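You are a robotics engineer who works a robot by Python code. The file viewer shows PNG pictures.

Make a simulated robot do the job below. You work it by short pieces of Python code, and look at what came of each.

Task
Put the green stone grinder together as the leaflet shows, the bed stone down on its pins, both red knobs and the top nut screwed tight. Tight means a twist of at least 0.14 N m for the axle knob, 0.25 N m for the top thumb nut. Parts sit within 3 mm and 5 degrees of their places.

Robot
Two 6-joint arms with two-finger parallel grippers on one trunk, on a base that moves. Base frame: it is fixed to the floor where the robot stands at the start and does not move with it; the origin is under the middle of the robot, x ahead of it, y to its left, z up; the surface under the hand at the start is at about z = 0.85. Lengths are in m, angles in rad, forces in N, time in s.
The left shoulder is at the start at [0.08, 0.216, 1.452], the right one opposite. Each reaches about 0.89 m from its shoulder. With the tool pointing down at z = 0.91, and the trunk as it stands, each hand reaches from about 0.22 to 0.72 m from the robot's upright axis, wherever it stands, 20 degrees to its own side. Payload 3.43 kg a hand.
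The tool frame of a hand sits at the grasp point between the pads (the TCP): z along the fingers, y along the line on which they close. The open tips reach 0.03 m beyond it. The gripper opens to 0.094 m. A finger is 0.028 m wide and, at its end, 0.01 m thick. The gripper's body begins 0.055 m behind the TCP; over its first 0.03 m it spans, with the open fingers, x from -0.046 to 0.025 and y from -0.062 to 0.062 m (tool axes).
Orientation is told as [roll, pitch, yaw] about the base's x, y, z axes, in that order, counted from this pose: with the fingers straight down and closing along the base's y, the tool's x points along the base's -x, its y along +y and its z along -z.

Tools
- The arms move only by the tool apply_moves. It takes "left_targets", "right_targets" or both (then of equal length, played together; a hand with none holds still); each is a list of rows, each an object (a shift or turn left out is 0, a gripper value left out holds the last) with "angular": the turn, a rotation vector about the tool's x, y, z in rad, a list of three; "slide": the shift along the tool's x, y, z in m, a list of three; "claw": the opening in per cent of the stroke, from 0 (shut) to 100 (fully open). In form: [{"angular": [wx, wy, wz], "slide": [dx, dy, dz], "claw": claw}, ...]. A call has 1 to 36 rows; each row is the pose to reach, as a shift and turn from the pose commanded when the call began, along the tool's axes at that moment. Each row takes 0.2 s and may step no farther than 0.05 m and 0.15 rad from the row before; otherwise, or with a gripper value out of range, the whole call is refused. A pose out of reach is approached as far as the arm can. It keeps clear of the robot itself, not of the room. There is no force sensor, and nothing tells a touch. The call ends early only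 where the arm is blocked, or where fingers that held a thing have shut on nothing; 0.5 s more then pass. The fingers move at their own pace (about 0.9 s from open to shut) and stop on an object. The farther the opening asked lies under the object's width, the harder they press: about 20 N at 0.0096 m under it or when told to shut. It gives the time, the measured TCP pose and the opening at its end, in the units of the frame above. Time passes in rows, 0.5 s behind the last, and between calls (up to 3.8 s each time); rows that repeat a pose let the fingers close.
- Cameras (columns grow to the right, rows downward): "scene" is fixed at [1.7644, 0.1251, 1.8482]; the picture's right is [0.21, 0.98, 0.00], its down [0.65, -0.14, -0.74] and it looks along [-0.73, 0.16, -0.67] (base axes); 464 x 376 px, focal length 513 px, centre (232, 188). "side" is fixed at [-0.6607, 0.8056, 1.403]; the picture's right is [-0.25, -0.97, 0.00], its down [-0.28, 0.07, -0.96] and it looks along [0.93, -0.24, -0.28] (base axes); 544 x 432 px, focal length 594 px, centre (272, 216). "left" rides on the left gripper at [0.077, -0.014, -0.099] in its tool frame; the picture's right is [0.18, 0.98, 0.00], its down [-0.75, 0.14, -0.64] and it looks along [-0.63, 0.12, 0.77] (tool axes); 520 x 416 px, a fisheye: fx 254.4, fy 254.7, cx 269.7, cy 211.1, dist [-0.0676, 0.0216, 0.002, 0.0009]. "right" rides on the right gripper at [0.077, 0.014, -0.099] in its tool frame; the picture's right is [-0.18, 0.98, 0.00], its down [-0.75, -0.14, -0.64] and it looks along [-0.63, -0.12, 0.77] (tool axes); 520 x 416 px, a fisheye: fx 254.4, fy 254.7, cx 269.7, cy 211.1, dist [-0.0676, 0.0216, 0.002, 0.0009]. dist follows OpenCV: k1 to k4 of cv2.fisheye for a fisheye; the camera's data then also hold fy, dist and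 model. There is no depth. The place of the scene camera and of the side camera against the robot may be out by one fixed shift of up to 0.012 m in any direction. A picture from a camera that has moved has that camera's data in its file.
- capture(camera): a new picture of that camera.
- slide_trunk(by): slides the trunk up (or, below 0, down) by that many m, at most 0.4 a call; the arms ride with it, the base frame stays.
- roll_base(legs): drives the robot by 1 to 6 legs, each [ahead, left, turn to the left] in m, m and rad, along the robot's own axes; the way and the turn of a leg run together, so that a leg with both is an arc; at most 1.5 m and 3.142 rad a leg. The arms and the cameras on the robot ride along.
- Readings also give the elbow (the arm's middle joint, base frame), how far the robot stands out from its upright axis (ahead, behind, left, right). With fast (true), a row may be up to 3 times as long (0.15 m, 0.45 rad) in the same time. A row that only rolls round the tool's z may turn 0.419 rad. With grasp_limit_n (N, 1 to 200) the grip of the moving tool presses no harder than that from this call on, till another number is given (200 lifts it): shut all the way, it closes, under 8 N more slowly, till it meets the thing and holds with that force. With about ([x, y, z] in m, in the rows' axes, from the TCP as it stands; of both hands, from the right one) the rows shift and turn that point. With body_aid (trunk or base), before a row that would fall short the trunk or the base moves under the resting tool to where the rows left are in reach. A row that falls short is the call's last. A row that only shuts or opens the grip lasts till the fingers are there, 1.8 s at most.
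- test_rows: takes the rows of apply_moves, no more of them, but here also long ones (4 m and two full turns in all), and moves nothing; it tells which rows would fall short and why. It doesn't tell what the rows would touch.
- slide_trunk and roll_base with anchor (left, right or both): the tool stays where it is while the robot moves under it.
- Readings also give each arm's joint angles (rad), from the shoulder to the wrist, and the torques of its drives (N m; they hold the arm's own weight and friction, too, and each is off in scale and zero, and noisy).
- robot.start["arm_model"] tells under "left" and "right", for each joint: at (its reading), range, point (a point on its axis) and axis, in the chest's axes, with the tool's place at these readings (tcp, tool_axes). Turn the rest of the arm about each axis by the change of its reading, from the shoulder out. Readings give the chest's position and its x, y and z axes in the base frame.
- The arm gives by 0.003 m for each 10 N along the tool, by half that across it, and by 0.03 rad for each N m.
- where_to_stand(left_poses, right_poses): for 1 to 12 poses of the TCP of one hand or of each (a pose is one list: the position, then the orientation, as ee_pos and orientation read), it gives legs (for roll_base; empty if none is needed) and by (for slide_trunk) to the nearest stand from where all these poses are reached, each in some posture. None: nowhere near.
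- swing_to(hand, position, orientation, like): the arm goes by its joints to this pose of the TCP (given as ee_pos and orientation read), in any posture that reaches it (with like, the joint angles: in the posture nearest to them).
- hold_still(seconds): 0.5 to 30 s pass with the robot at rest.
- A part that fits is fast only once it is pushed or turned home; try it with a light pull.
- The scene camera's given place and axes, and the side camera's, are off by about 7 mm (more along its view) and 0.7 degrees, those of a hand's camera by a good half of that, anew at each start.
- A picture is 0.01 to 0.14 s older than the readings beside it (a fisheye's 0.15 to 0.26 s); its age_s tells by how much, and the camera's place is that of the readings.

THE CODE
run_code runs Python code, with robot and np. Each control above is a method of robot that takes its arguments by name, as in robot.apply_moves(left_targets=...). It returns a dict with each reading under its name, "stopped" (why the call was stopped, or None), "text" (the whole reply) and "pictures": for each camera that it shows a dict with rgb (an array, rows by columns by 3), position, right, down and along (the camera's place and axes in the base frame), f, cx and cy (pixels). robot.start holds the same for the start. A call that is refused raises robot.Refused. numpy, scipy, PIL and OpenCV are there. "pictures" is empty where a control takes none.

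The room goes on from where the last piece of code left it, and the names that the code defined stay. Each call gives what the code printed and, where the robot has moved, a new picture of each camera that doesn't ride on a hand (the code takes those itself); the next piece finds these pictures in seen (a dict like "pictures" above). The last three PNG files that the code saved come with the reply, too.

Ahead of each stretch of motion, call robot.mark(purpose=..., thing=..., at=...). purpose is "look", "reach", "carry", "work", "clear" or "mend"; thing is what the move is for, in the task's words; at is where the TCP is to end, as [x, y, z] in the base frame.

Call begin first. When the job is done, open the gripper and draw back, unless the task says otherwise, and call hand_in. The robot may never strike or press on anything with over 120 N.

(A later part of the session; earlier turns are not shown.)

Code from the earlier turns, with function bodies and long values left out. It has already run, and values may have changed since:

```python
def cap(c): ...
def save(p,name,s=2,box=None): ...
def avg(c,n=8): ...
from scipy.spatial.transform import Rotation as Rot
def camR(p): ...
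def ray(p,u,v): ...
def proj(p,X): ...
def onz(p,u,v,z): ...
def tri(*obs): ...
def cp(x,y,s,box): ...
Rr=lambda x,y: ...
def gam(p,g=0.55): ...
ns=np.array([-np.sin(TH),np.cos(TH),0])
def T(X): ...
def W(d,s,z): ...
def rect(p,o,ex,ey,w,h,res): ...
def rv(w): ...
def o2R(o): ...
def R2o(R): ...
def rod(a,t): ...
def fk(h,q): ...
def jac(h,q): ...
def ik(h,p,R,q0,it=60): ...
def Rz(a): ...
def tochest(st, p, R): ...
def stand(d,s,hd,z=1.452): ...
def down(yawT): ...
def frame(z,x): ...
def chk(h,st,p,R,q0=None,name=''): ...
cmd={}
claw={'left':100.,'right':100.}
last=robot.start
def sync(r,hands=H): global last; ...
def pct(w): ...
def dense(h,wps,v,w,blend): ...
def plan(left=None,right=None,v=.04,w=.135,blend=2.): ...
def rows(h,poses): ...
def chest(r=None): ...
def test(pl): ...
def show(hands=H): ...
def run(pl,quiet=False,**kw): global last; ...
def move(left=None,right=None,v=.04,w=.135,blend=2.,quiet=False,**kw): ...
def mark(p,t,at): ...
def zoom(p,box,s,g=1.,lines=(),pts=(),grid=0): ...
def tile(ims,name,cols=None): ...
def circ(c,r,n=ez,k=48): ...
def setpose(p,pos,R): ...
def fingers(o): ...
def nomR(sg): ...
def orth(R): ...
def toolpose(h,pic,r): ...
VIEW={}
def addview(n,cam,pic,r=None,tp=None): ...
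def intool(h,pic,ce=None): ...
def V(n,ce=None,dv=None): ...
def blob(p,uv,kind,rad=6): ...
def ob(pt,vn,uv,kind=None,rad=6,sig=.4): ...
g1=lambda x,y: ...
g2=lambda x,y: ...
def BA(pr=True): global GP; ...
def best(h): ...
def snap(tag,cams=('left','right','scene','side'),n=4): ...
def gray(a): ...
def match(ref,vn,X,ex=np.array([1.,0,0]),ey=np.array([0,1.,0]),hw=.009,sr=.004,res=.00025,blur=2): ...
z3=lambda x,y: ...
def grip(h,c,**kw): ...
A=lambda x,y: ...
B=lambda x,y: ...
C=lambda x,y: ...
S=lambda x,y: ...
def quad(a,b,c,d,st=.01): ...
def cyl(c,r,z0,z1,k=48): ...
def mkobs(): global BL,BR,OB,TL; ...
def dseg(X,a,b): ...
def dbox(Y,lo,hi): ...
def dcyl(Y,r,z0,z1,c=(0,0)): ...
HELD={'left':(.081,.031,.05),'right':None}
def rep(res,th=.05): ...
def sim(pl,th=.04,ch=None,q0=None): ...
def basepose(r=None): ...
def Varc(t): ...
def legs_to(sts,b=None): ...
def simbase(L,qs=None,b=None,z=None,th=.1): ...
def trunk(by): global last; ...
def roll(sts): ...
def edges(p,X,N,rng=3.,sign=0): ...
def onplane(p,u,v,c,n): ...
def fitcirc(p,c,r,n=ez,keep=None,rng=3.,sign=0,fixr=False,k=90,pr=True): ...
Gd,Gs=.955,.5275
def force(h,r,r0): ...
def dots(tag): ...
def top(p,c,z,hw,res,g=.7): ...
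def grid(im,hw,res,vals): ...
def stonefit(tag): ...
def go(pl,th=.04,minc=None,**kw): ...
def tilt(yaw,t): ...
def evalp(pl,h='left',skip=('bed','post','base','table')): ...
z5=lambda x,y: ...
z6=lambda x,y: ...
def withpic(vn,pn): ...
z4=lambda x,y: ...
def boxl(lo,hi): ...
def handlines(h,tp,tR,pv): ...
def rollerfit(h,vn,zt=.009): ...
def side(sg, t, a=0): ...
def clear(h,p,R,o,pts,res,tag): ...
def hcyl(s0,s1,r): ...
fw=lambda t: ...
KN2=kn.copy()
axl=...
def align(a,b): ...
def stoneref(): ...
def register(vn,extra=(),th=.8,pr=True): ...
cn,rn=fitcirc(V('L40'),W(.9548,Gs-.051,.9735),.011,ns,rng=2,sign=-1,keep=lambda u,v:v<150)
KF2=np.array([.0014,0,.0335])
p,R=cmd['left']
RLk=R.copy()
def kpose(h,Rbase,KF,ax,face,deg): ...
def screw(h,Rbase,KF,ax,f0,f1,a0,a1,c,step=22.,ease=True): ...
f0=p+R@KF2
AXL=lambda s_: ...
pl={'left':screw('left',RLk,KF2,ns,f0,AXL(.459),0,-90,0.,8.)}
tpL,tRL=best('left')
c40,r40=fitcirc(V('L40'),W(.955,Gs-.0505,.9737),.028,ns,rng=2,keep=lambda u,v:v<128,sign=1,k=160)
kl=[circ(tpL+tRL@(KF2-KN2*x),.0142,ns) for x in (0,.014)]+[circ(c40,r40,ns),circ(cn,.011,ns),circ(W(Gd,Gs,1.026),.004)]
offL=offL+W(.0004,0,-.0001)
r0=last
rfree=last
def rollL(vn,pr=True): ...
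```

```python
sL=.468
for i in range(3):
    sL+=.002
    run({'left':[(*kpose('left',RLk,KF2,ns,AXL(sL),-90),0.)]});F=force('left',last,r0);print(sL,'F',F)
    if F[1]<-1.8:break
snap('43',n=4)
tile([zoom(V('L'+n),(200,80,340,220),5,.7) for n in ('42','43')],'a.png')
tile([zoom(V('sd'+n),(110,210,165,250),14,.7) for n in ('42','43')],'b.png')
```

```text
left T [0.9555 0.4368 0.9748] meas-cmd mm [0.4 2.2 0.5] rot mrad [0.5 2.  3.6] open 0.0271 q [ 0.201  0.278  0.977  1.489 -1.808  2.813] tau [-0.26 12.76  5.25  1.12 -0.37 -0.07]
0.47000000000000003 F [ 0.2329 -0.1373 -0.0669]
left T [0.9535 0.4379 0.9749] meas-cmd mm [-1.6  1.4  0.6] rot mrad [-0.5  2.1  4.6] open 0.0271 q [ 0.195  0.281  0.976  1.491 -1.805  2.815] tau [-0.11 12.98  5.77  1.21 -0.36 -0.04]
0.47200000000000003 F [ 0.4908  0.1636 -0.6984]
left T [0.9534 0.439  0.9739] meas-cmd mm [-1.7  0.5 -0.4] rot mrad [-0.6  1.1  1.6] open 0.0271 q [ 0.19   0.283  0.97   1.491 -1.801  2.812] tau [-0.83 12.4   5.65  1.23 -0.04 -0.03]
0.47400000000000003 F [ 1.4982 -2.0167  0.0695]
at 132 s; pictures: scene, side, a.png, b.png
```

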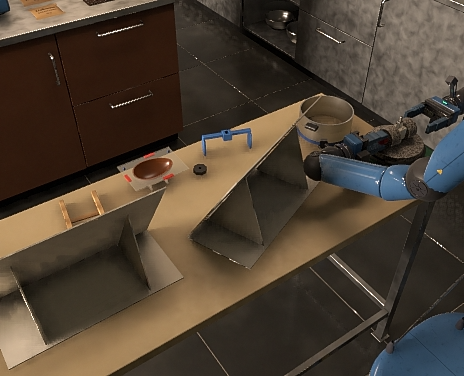

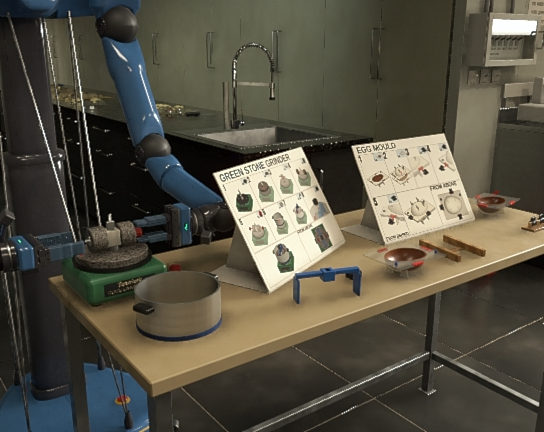

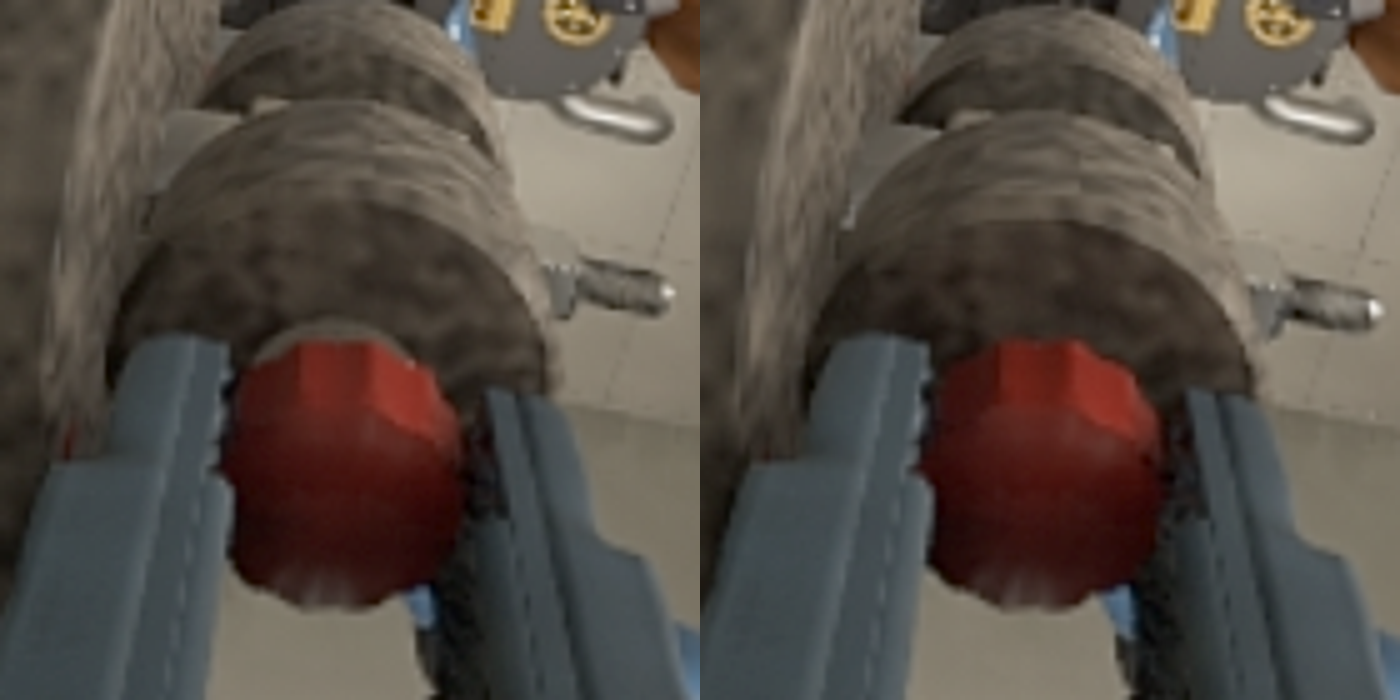

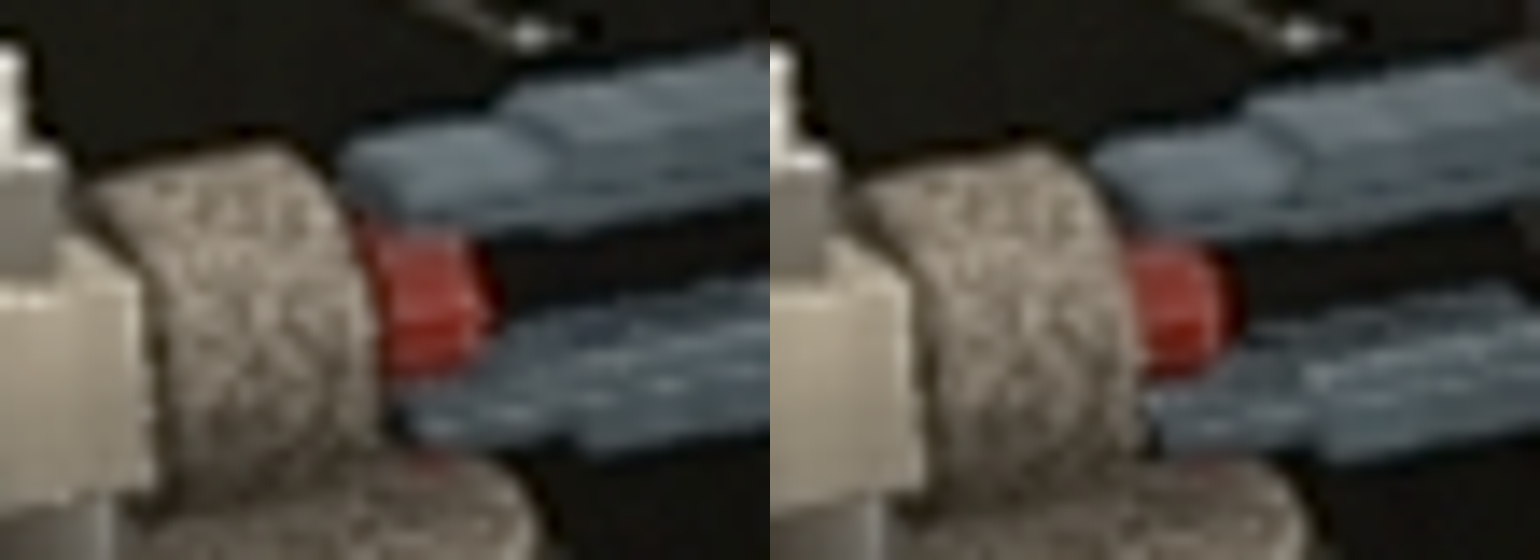

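```python
pl={'left':screw('left',RLk,KF2,ns,AXL(.4743),AXL(.4753),-90,150,0.,20.)}
if go(pl,.025):
    run(pl,grasp_limit_n=10);print('F',force('left',last,r0));snap('44',n=4)
    zoom(V('L44'),(170,40,370,260),4,.6).save('a.png')
    tile([zoom(V('sd'+n),(110,210,165,250),14,.7) for n in ('43','44')],'b.png')
```

```text
sim left 13 rows, end q [ 0.2   0.23  1.01  1.57 -1.74 -1.37] worst margin 0.21 row 0 err 0.0000 dq 0.37
clearances: [(('left', 'held', 'hub'), (-0.007, 1)), (('left', 'finger', 'bed'), (0.001, 1)), (('left', 'finger', 'rollerL'), (0.006, 12)), (('left', 'finger', 'base'), (0.011, 10)), (('left', 'finger', 'hub'), (0.014, 1)), (('left', 'held', 'rollerL'), (0.014, 2)), (('left', 'held', 'bed'), (0.015, 4))]
left hand would fall short: row 10, 11, 12, 13 (row 10: joint 6 at its end (1 is at the shoulder); short by 0.001 m and 2.758 rad; another posture of the arm reaches the last pose; with body_aid the robot looks for a place from which the rows are in reach)
at 132 s; pictures: scene, side
```

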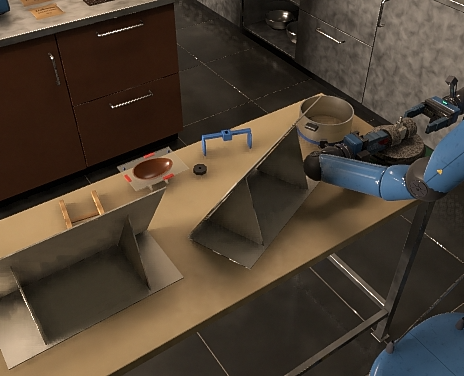

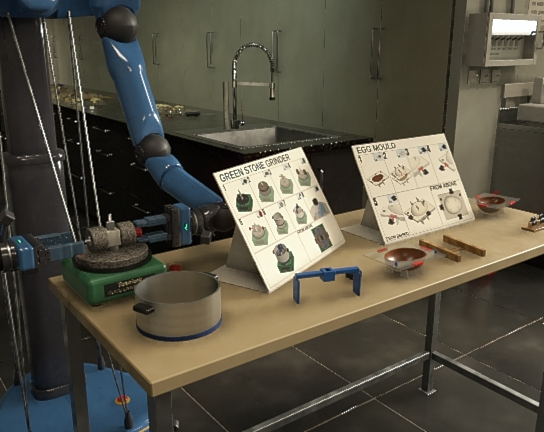

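```python
def rows(h,poses):
    p0,Ra=cmd[h];o=[];prev=np.zeros(3)
    for p,R,c in poses:
        w=Rot.from_matrix(Ra.T@R).as_rotvec();n=np.linalg.norm(w)
        if n>1e-9:
            alt=w*(1-2*np.pi/n)
            if np.linalg.norm(alt-prev)<np.linalg.norm(w-prev):w=alt
        prev=w;d={'slide':(Ra.T@(p-p0)).tolist(),'angular':w.tolist()}
        if abs(c-claw[h])>1e-3 or any('claw' in x for x in o): d['claw']=round(c,2)
        o.append(d)
    return o
pl={'left':screw('left',RLk,KF2,ns,AXL(.4743),AXL(.4753),-90,150,0.,8.)}
if go(pl,.005):
    run({'left':screw('left',RLk,KF2,ns,AXL(.4743),AXL(.4748),-90,30,0.,8.4,False)},grasp_limit_n=10);print('F',force('left',last,r0));snap('44',n=4)
    if abs(last['left_joint torques'][6])<.15:
        run({'left':screw('left',RLk,KF2,ns,AXL(.4748),AXL(.4753),30,150,0.,8.4,False)});print('F',force('left',last,r0))
    snap('45',n=4)
    tile([zoom(V('L'+n),(170,40,370,260),3.5,.6) for n in ('44','45')],'a.png')
    tile([zoom(V('sd'+n),(110,210,165,250),14,.7) for n in ('44','45')],'b.png')
```

```text
sim left 31 rows, end q [ 0.2   0.23  1.01  1.57 -1.74 -1.37] worst margin 0.2 row 0 err 0.0000 dq 0.15
clearances: [(('left', 'held', 'hub'), (-0.007, 3)), (('left', 'finger', 'bed'), (0.001, 3))]
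every row is in reach
left T [0.9539 0.4398 0.9746] meas-cmd mm [-2.3  0.5 -0.2] rot mrad [-2.9  4.7  0.5] open 0.0273 q [ 0.199  0.199  1.129  1.477 -1.714  0.787] tau [-1.08 11.63  5.93  1.5  -0.19 -0.03]
F [ 0.8257 -2.5344 -1.0207]
left T [0.9559 0.4398 0.9732] meas-cmd mm [-0.1 -0.1 -0.4] rot mrad [-0.2  1.1  1.6] open 0.0273 q [ 0.199  0.23   1.004  1.567 -1.74  -1.381] tau [-0.59 10.89  5.31  0.92 -0.39 -0.03]
F [-0.6158 -0.7644  0.9757]
at 138 s; pictures: scene, side, a.png, b.png
```

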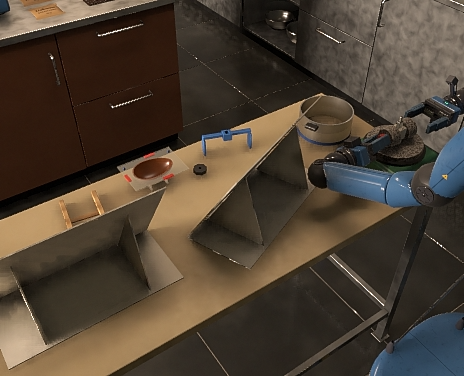

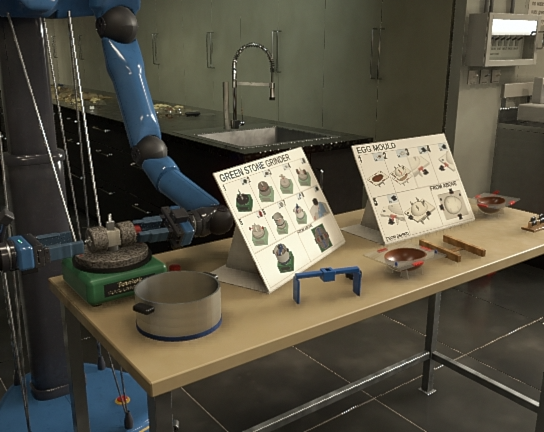

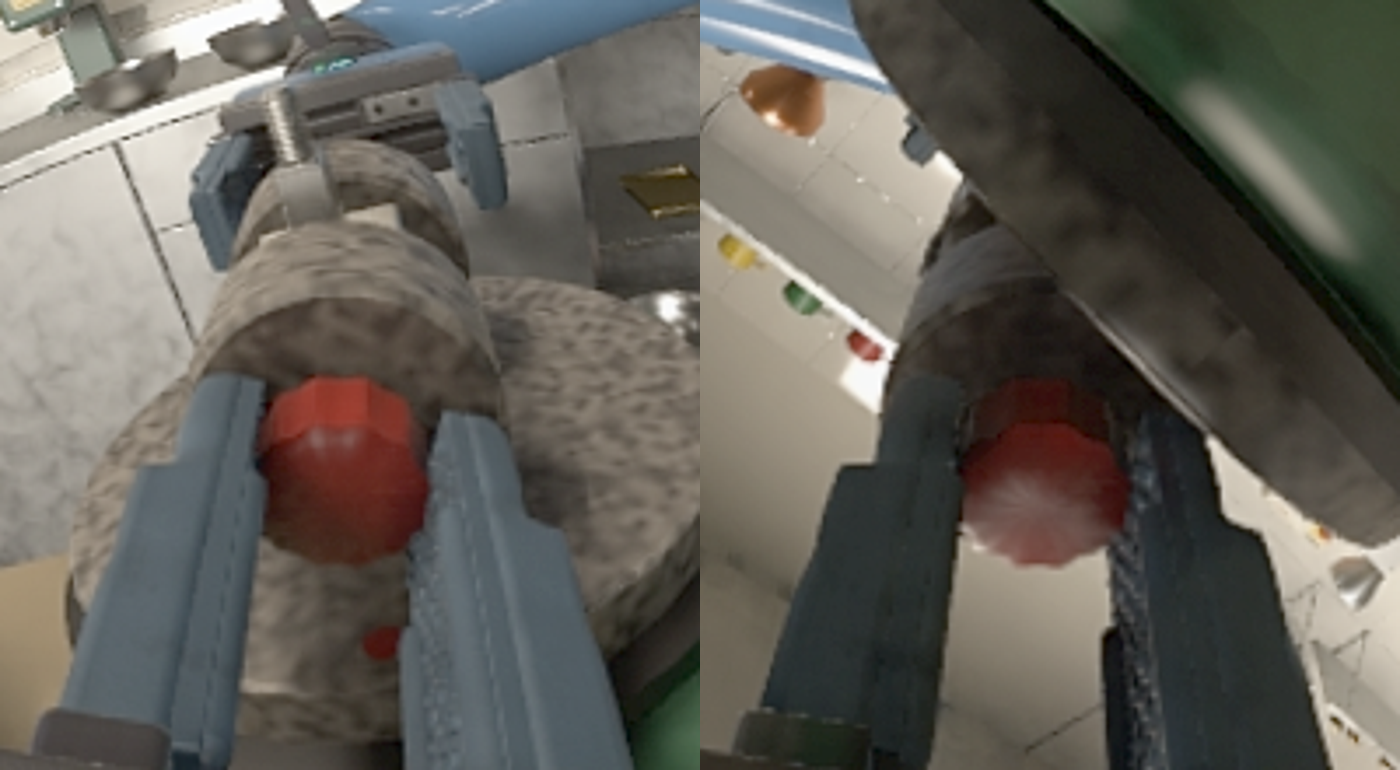

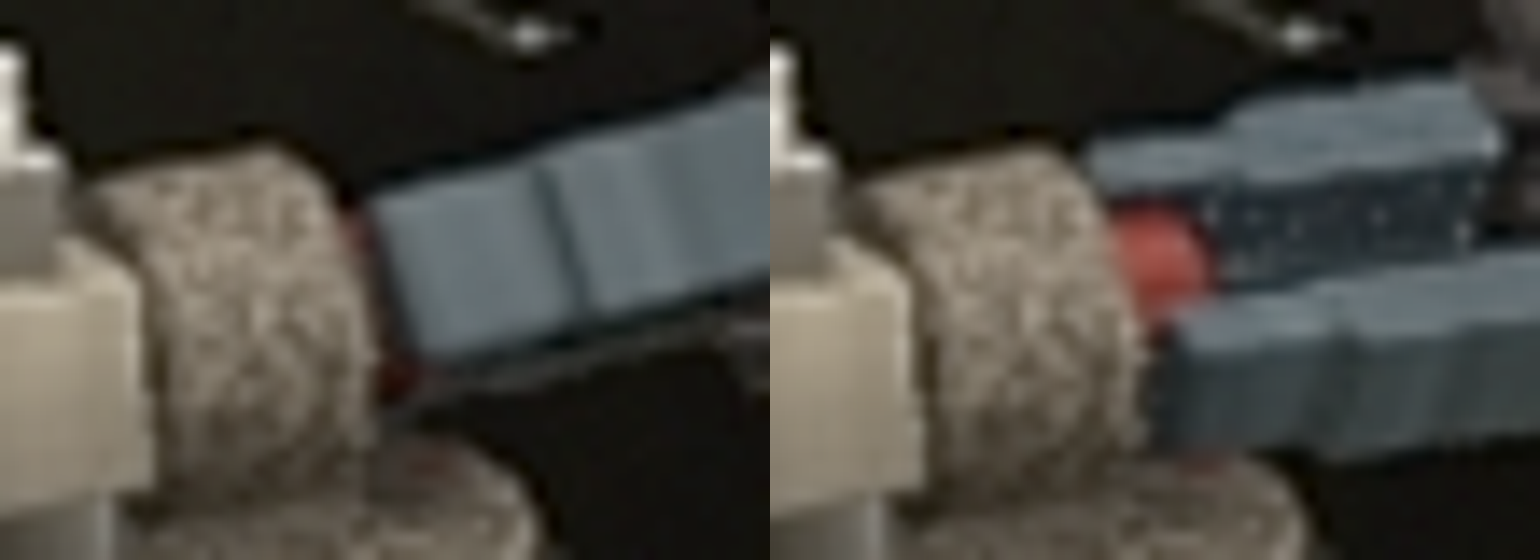

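```python
r1=last
run({'left':[(*kpose('left',RLk,KF2,ns,AXL(.4718),150),0.)]});print('F',force('left',last,r1))
```

```text
left T [0.9559 0.4394 0.9734] meas-cmd mm [-0.1  3.1 -0.2] rot mrad [-1.3  1.9  1.4] open 0.0273 q [ 0.202  0.23   1.005  1.567 -1.744 -1.379] tau [ 1.1  12.24  5.55  1.25 -0.53 -0.04]
F [-0.0816  4.2281 -1.5445]
at 139 s; pictures: scene, side
```

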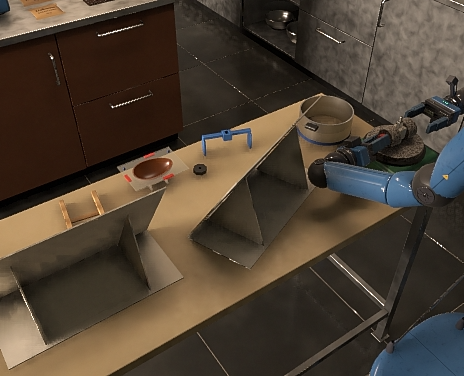

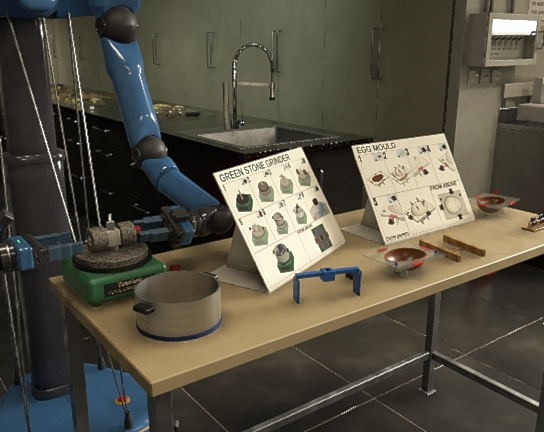

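```python
ZF=np.array([0,0,.0335]);OPN=pct(.037)
RLc=align(RLk[:,2],ns)@RLk
def ratchet(h,Rc,ax,face,a0,a1,back=.028):
    sgn=np.sign(a1-a0);k=lambda b,a:(*kpose(h,Rc,ZF,ax,face-b*ax,a),OPN)
    b0=a0+sgn*11;b1=a1-sgn*60
    mid=np.linspace(b0,b1,int(np.ceil(abs(b1-b0)/23))+1)[1:]
    return [k(.3*back,a0),k(.75*back,a0+sgn*3),k(back,b0)]+[k(back,a) for a in mid]+[k(.65*back,a1-sgn*38),k(.3*back,a1-sgn*17),k(.08*back,a1-sgn*4),k(0,a1)]
HELD['left']=None
pl={'left':[(*kpose('left',RLk,KF2,ns,AXL(.4738),150),OPN)]+ratchet('left',RLc,ns,AXL(.474),150,-30)}
if go(pl,.01):
    run(pl);snap('46',n=4)
    tpL,tRL=register('L46')
    kl=[circ(W(.955,s_,.974),.0142,ns) for s_ in (.474,.460)]+[circ(c40,r40,ns)]
    zoom(V('L46'),(170,40,370,260),4.5,.6,kl).save('a.png')
```

```text
sim left 13 rows, end q [ 0.2   0.24  1.03  1.51 -1.76  1.79] worst margin 0.19 row 3 err 0.0000 dq 0.39
clearances: [(('left', 'finger', 'bed'), (0.003, 2)), (('left', 'finger', 'rollerL'), (0.007, 0))]
every row is in reach
Traceback (most recent call last):
  File "code73", line 12, in <module>
    run(pl);snap('46',n=4)
    ~~~^^^^
  File "code7", line 62, in run
    r=robot.apply_moves(**{h+'_targets':rows(h,ps[a:a+36]) for h,ps in pl.items()},**kw);last=r
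Refused: row 10 steps farther than a row can; nothing moved
at 139 s; pictures: scene, side
```

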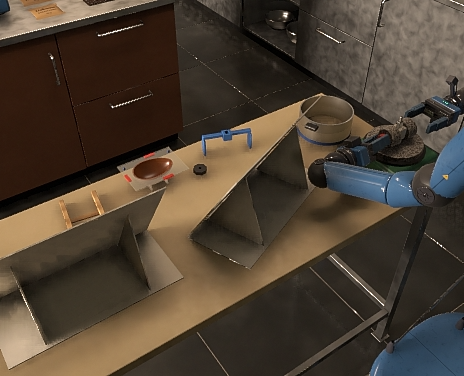

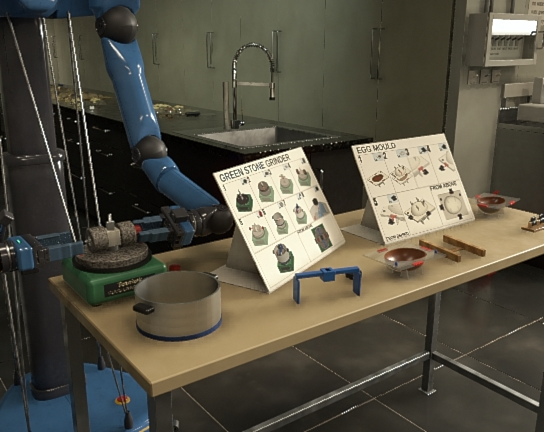

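```python
def ratchet(h,Rc,ax,face,a0,a1,back=.028):
    sgn=np.sign(a1-a0);k=lambda b,a:(*kpose(h,Rc,ZF,ax,face-b*ax,a),OPN)
    b0=a0+sgn*11;b1=a1-sgn*22
    mid=np.linspace(b0,b1,int(np.ceil(abs(b1-b0)/23))+1)[1:]
    return [k(.3*back,a0),k(.75*back,a0+sgn*3),k(back,b0)]+[k(back,a) for a in mid]+[k(.65*back,a1-sgn*14),k(.25*back,a1-sgn*6),k(.04*back,a1-sgn*1),k(0,a1)]
pl={'left':[(*kpose('left',RLk,KF2,ns,AXL(.4738),150),OPN)]}
run(pl)
pl={'left':ratchet('left',RLc,ns,AXL(.474),150,-30)}
if last['left_opening']>.034 and go(pl,.01):
    run(pl);snap('46',n=4)
    tpL,tRL=register('L46')
    kl=[circ(W(.955,s_,.974),.0142,ns) for s_ in (.474,.460)]+[circ(c40,r40,ns)]
    zoom(V('L46'),(170,40,370,260),4.5,.6,kl).save('a.png')
```

```text
left T [0.9556 0.4406 0.9749] meas-cmd mm [-0.4  2.3  1.3] rot mrad [0.6 2.2 1.9] open 0.0373 q [ 0.197  0.232  1.005  1.569 -1.74  -1.379] tau [-0.07 11.28  5.33  1.13 -0.35 -0.03]
sim left 14 rows, end q [ 0.2   0.23  1.04  1.51 -1.75  1.79] worst margin 0.19 row 2 err 0.0000 dq 0.37
clearances: [(('left', 'finger', 'bed'), (0.003, 1)), (('left', 'finger', 'rollerL'), (0.008, 13))]
every row is in reach
left T [0.9544 0.4399 0.9727] meas-cmd mm [-1.3  1.4 -1.5] rot mrad [-0.4  0.8  0.2] open 0.0373 q [ 0.197  0.237  1.033  1.513 -1.752  1.787] tau [-0.21 12.02  5.38  1.15 -0.44 -0.07]
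L46 18 pts, d [ 0.28 -0.41  0.17] [-1.93  0.9  -0.08] res 0.08 TCP [0.9548 0.439  0.9734]
at 143 s; pictures: scene, side, a.png
```

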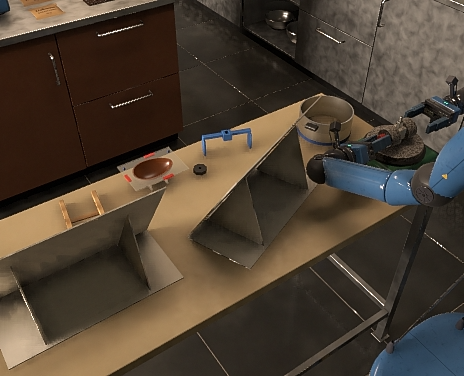

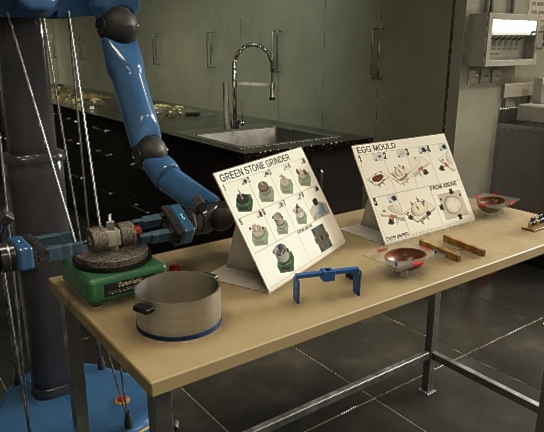

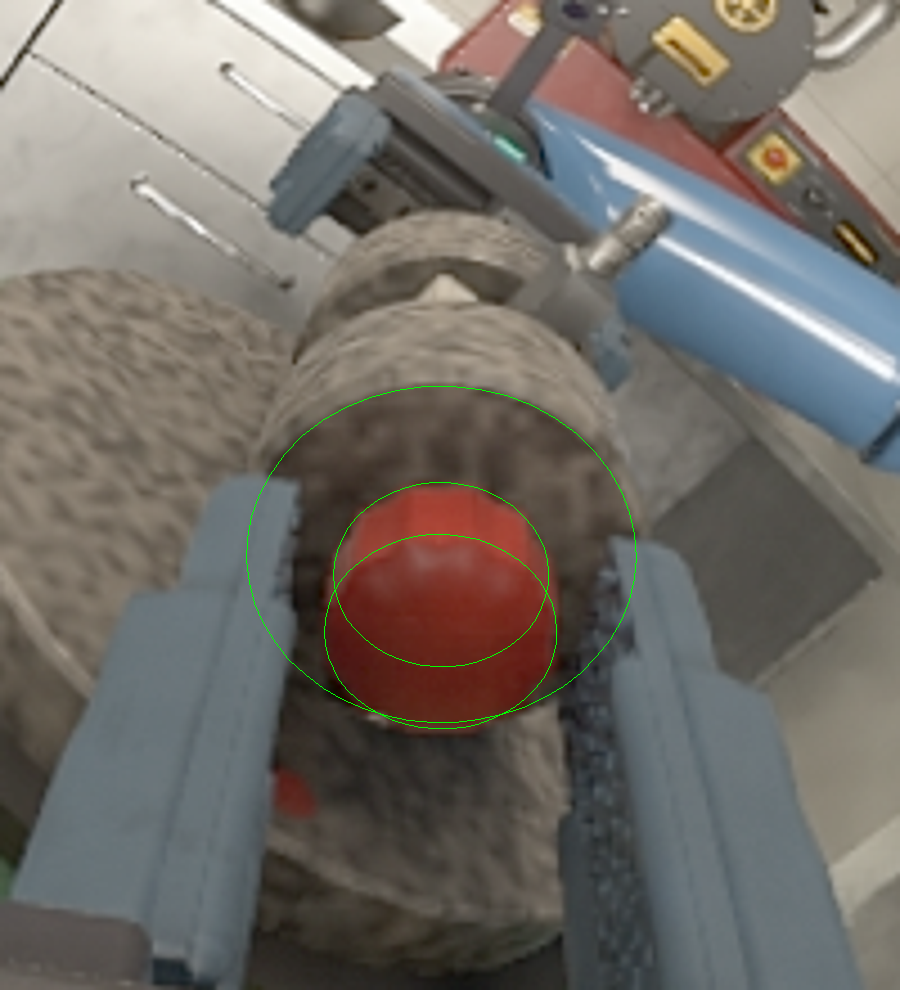

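```python
offL=offL+[0,0,.0005];fL=AXL(.4755)
def twist(h): return -(last[h+'_joint torques'][6]-{'left':-.015,'right':.295}[h])
def turn(h,Rc,ax,face,angs,lim=.14,step=20.):
    for a0,a1 in zip(angs[:-1],angs[1:]):
        run({h:screw(h,Rc,ZF,ax,face,face,a0,a1,0.,step,False)},True)
        print(h,'at',a1,'twist %.2f'%twist(h),'open',last[h+'_opening'],'F',force(h,last,rfree),'lag mrad %.1f'%(1e3*Rot.from_matrix(o2R(last[h+'_orientation'])@cmd[h][1].T).as_rotvec()@-ax))
        if twist(h)>lim: break
    return a1
if go({'left':screw('left',RLc,ZF,ns,fL,fL,-30,210,pct(.027),20.)},.02):
    rfree=last
    run({'left':[(*kpose('left',RLc,ZF,ns,fL,-30),OPN),(*kpose('left',RLc,ZF,ns,fL,-30),0.)]})
    aL=turn('left',RLc,ns,fL,[-30,90,210]);snap('47',n=3)
    zoom(V('L47'),(170,40,370,260),4,.6).save('a.png')
```

```text
sim left 13 rows, end q [ 0.2   0.23  1.04  1.52 -1.75 -2.4 ] worst margin 0.26 row 0 err 0.0000 dq 0.35
clearances: [(('left', 'finger', 'bed'), (0.003, 4)), (('left', 'finger', 'rollerL'), (0.006, 1)), (('left', 'finger', 'hub'), (0.012, 7)), (('left', 'cam', 'knob1'), (0.012, 10)), (('left', 'finger', 'base'), (0.013, 7)), (('left', 'cam', 'table'), (0.016, 11))]
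every row is in reach
left T [0.9545 0.4411 0.9734] meas-cmd mm [-1.3  1.  -1.3] rot mrad [ 1.6  1.8 -2.3] open 0.0274 q [ 0.194  0.237  1.033  1.515 -1.751  1.787] tau [ 0.1  11.48  5.36  0.85 -0.22  0.  ]
left at 90 twist -0.01 open 0.0274 F [ 1.0103  0.5387 -1.2773] lag mrad -0.0
left at 210 twist -0.04 open 0.0274 F [ 0.8232 -0.6494 -1.023 ] lag mrad 1.8
at 148 s; pictures: scene, side, a.png
```

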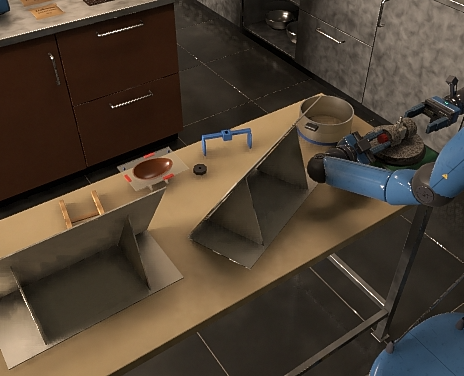

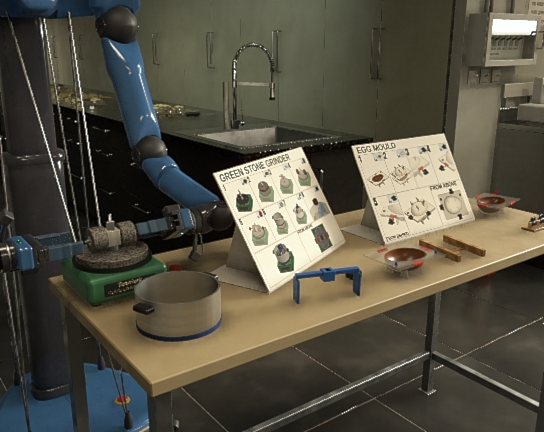

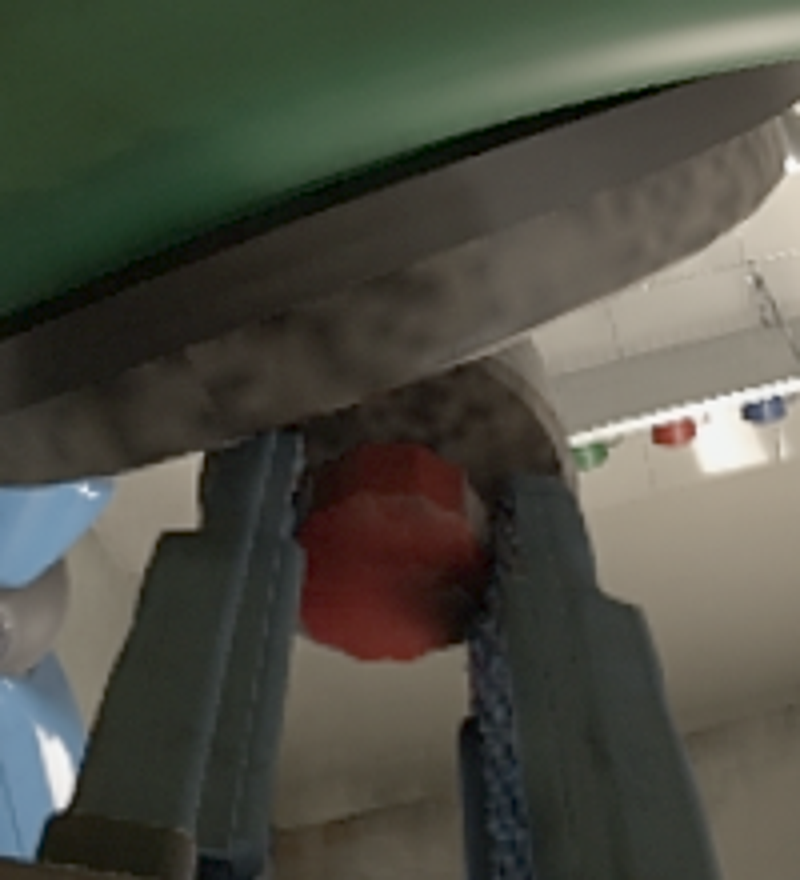

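```python
def knobpos(vn,sg,s0):
    tp=register(vn,pr=False);pv=V(vn);c=W(.955,s0,.974);uv=proj(pv,c)[0]
    c2,r=fitcirc(pv,c,.014,ns,rng=2.5,keep=lambda u,v:v<uv[1]-8,fixr=True,k=120,pr=False)
    o,d=ray(pv,*proj(pv,c2)[0]);X=o+d*((.974-o[2])/d[2]);print(vn,'knob face',T(X),'TCP',T(tp[0]))
knobpos('L46',-1,.473)
def regrip(h,Rc,ax,face,a0,tag):
    run({h:[(*cmd[h],OPN)]+ratchet(h,Rc,ax,face,a0,-30)},True);snap(tag,(h,),4)
fL=AXL(.476);regrip('left',RLc,ns,fL,210,'48');knobpos('L48',-1,.4735);rfree=last
grip('left',0,quiet=True);snap('48g',('left',),3)
aL=turn('left',RLc,ns,fL,[-30,50,130,210]);snap('49',n=3)
tile([zoom(V(n),(200,90,340,230),4,.6) for n in ('L48','L48g','L49')],'a.png')
```

```text
L46 knob face [0.955  0.4733 0.974 ] TCP [0.9548 0.439  0.9734]
L48 knob face [0.9555 0.4741 0.974 ] TCP [0.956  0.4415 0.9737]
left at 50 twist 0.01 open 0.0269 F [0.8546 0.1126 0.2834] lag mrad -3.1
left at 130 twist 0.04 open 0.0269 F [-0.7684  1.613  -0.5054] lag mrad -2.9
left at 210 twist -0.03 open 0.0269 F [-1.0568  3.4657 -2.0406] lag mrad -2.2
at 157 s; pictures: scene, side, a.png
```

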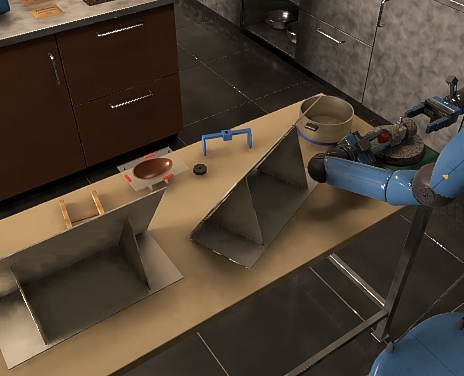

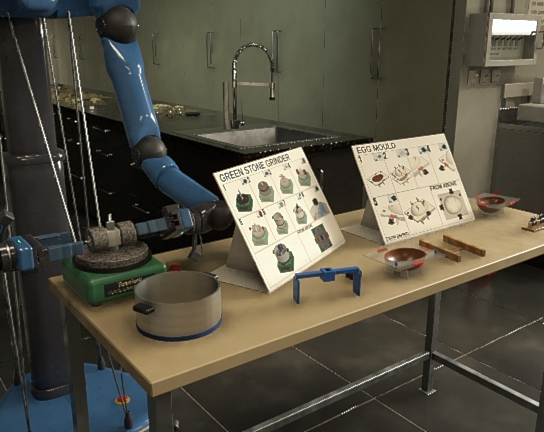

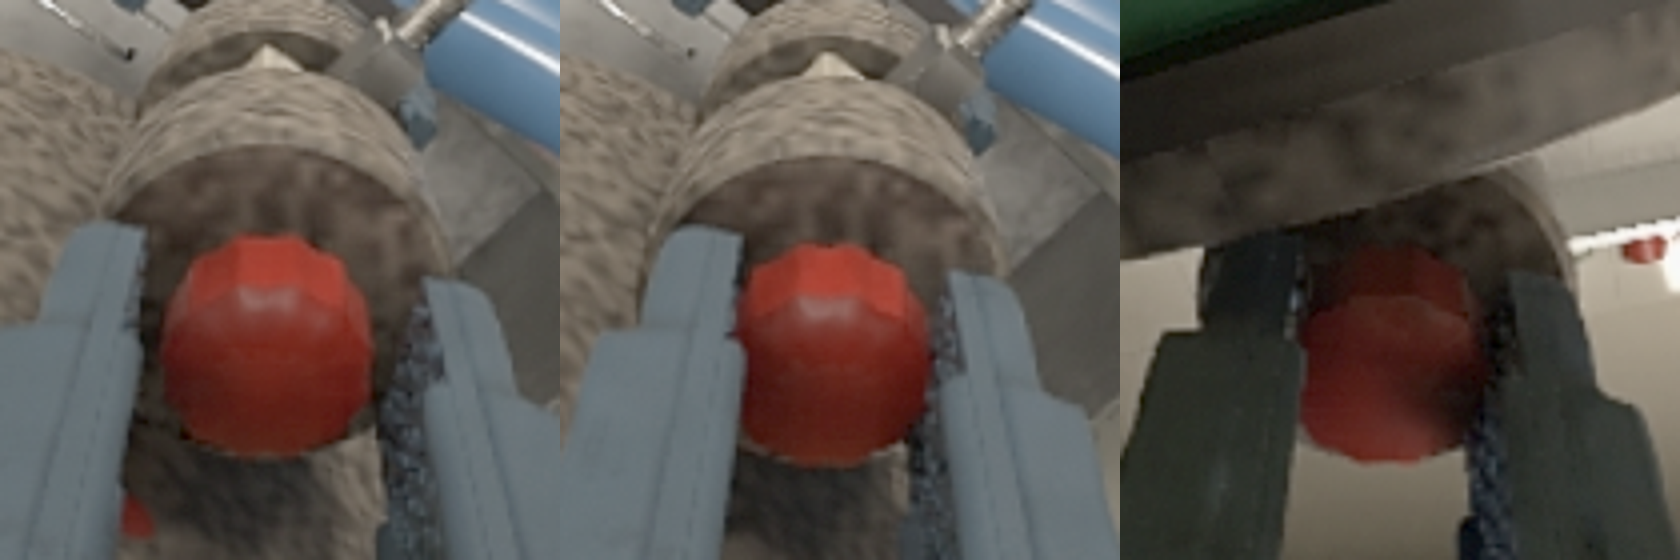

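```python
fL=AXL(.4762);regrip('left',RLc,ns,fL,210,'50');knobpos('L50',-1,.4745);rfree=last
grip('left',0,quiet=True);snap('50g',('left',),3);knobpos('L50g',-1,.4745)
aL=turn('left',RLc,ns,fL,[-30,10,50,90,130,170,210]);snap('51',n=3);show(['left'])
tile([zoom(V(n),(200,90,340,230),4,.6) for n in ('L50','L50g','L51')],'a.png')
```

```text
L50 knob face [0.9557 0.4768 0.974 ] TCP [0.9558 0.4414 0.9749]
L50g knob face [0.9551 0.4744 0.974 ] TCP [0.9554 0.4427 0.9737]
left at 10 twist 0.04 open 0.0271 F [ 0.931  -0.7057  0.2151] lag mrad 0.7
left at 50 twist -0.04 open 0.0271 F [-1.5736  1.7356  0.7827] lag mrad -3.1
left at 90 twist -0.01 open 0.0271 F [-0.6164  3.9137 -2.2074] lag mrad 0.0
left at 130 twist 0.04 open 0.0272 F [ 0.0238  3.2897 -1.8654] lag mrad -0.9
left at 170 twist 0.04 open 0.0272 F [-0.9868  3.7317 -1.9866] lag mrad -0.8
left at 210 twist 0.04 open 0.0272 F [0.3555 3.1455 0.2409] lag mrad -4.2
left T [0.955  0.4439 0.9749] meas-cmd mm [-0.7  3.1  0.2] rot mrad [-0.9  4.2 -2. ] open 0.0272 q [ 0.188  0.234  1.038  1.517 -1.747 -2.4  ] tau [ 1.17 11.73  5.86  0.98 -0.25 -0.05]
at 167 s; pictures: scene, side, a.png
```

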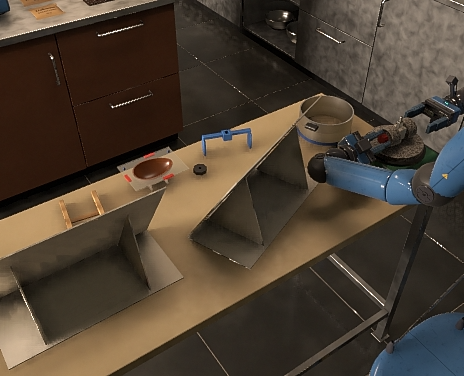

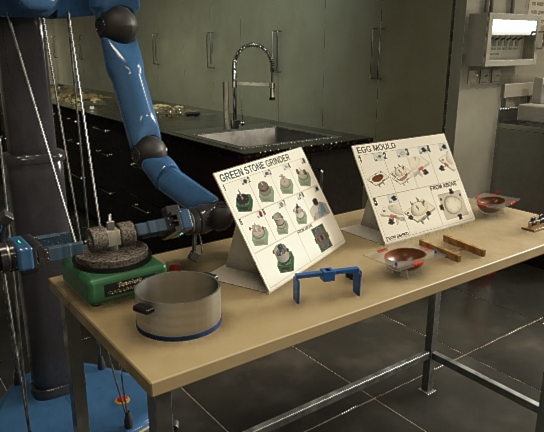

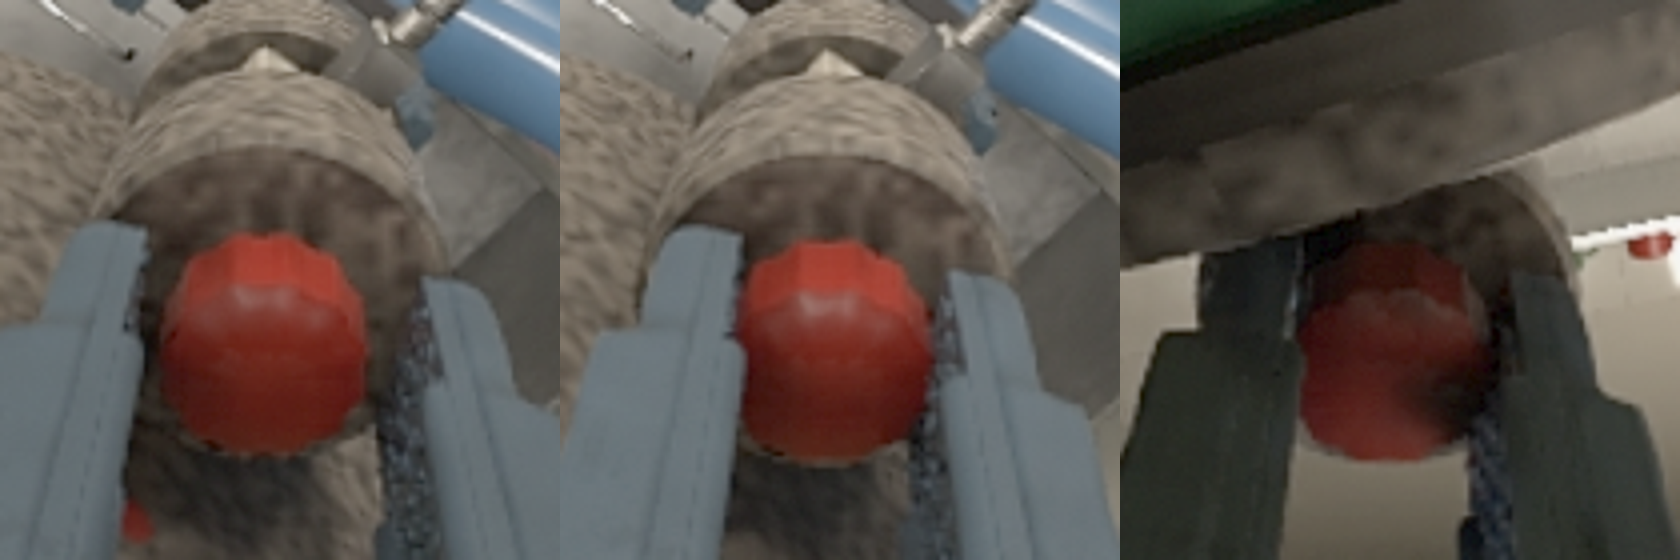

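```python
knobpos('L48g',-1,.474)
offL=offL+W(-.0004,0,0);fL=AXL(.4762);regrip('left',RLc,ns,fL,210,'52');rfree=last
grip('left',0,quiet=True);snap('52g',('left',),3);knobpos('L52g',-1,.475)
aL=turn('left',RLc,ns,fL,[-30,30,90,150,210]);snap('53',n=3);show(['left'])
tile([zoom(V(n),(200,90,340,230),4,.6) for n in ('L52','L52g','L53')],'a.png')
```

```text
L48g knob face [0.9552 0.4739 0.974 ] TCP [0.9552 0.4418 0.9743]
L52g knob face [0.9554 0.4753 0.974 ] TCP [0.9551 0.4422 0.975 ]
left at 30 twist -0.04 open 0.0275 F [1.7745 1.5491 1.3088] lag mrad -3.2
left at 90 twist 0.04 open 0.0275 F [-0.001  -0.2575  1.0805] lag mrad 2.0
left at 150 twist 0.12 open 0.0274 F [ 2.0284 -1.9611  0.2354] lag mrad 4.2
left at 210 twist 0.16 open 0.0271 F [ 1.1219 -1.0946  0.1235] lag mrad 4.8
left T [0.9558 0.4427 0.9735] meas-cmd mm [ 0.4  2.  -1.2] rot mrad [ 1.6 -4.8 -2.7] open 0.0271 q [ 0.192  0.237  1.03   1.517 -1.751 -2.396] tau [ 0.05 12.4   5.56  1.1  -0.27 -0.17]
at 176 s; pictures: scene, side, a.png
```

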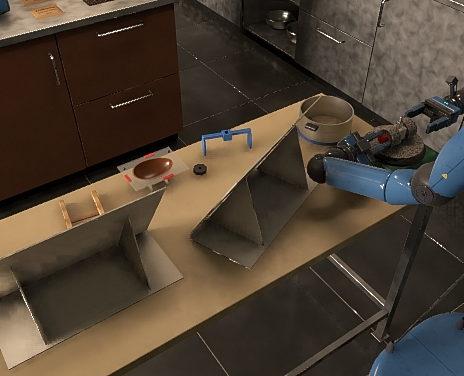

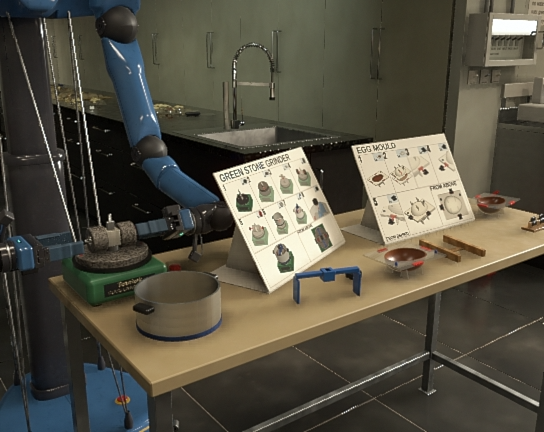

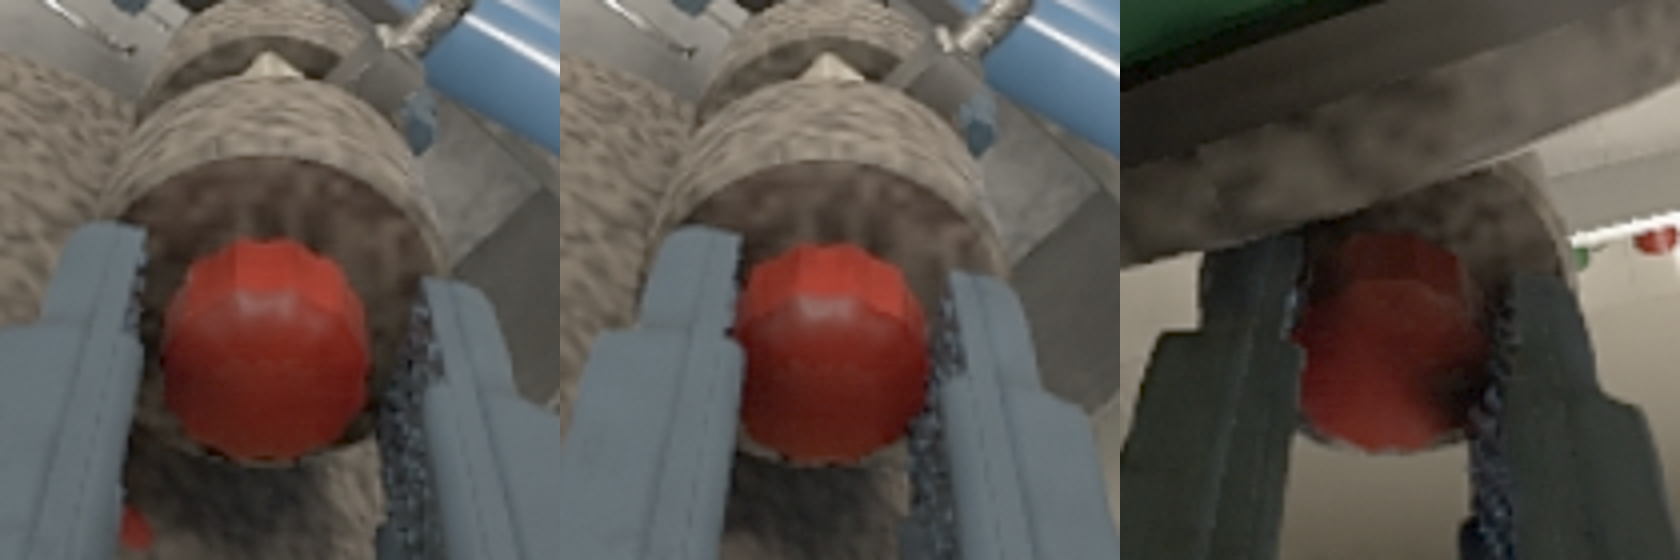

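```python
k=lambda a:(*kpose('left',RLc,ZF,ns,fL,a),0.)
run({'left':[k(210),k(210),k(213),k(217),k(221)]},grasp_limit_n=200);print(twist('left'));snap('54',('left',),3)
if twist('left')<.24:
    run({'left':[k(224),k(227),k(230)]});print(twist('left'))
snap('55',n=3)
tile([zoom(V(n),(200,90,340,230),4,.5) for n in ('L53','L54','L55')],'a.png')
```

```text
left T [0.9551 0.4421 0.9757] meas-cmd mm [-0.3  1.4  1. ] rot mrad [-5.7 -8.8 -5.1] open 0.027 q [ 0.19   0.234  1.047  1.511 -1.751 -2.574] tau [ 0.2  12.69  6.38  1.37 -0.05 -0.24]
0.22499999999999998
left T [0.9553 0.4421 0.9755] meas-cmd mm [-0.   1.4  0.8] rot mrad [-2.9 -4.9  1.1] open 0.0274 q [ 0.192  0.23   1.047  1.515 -1.747 -2.737] tau [ 0.08 12.7   6.    1.08 -0.27 -0.19]
0.175
at 179 s; pictures: scene, side, a.png
```

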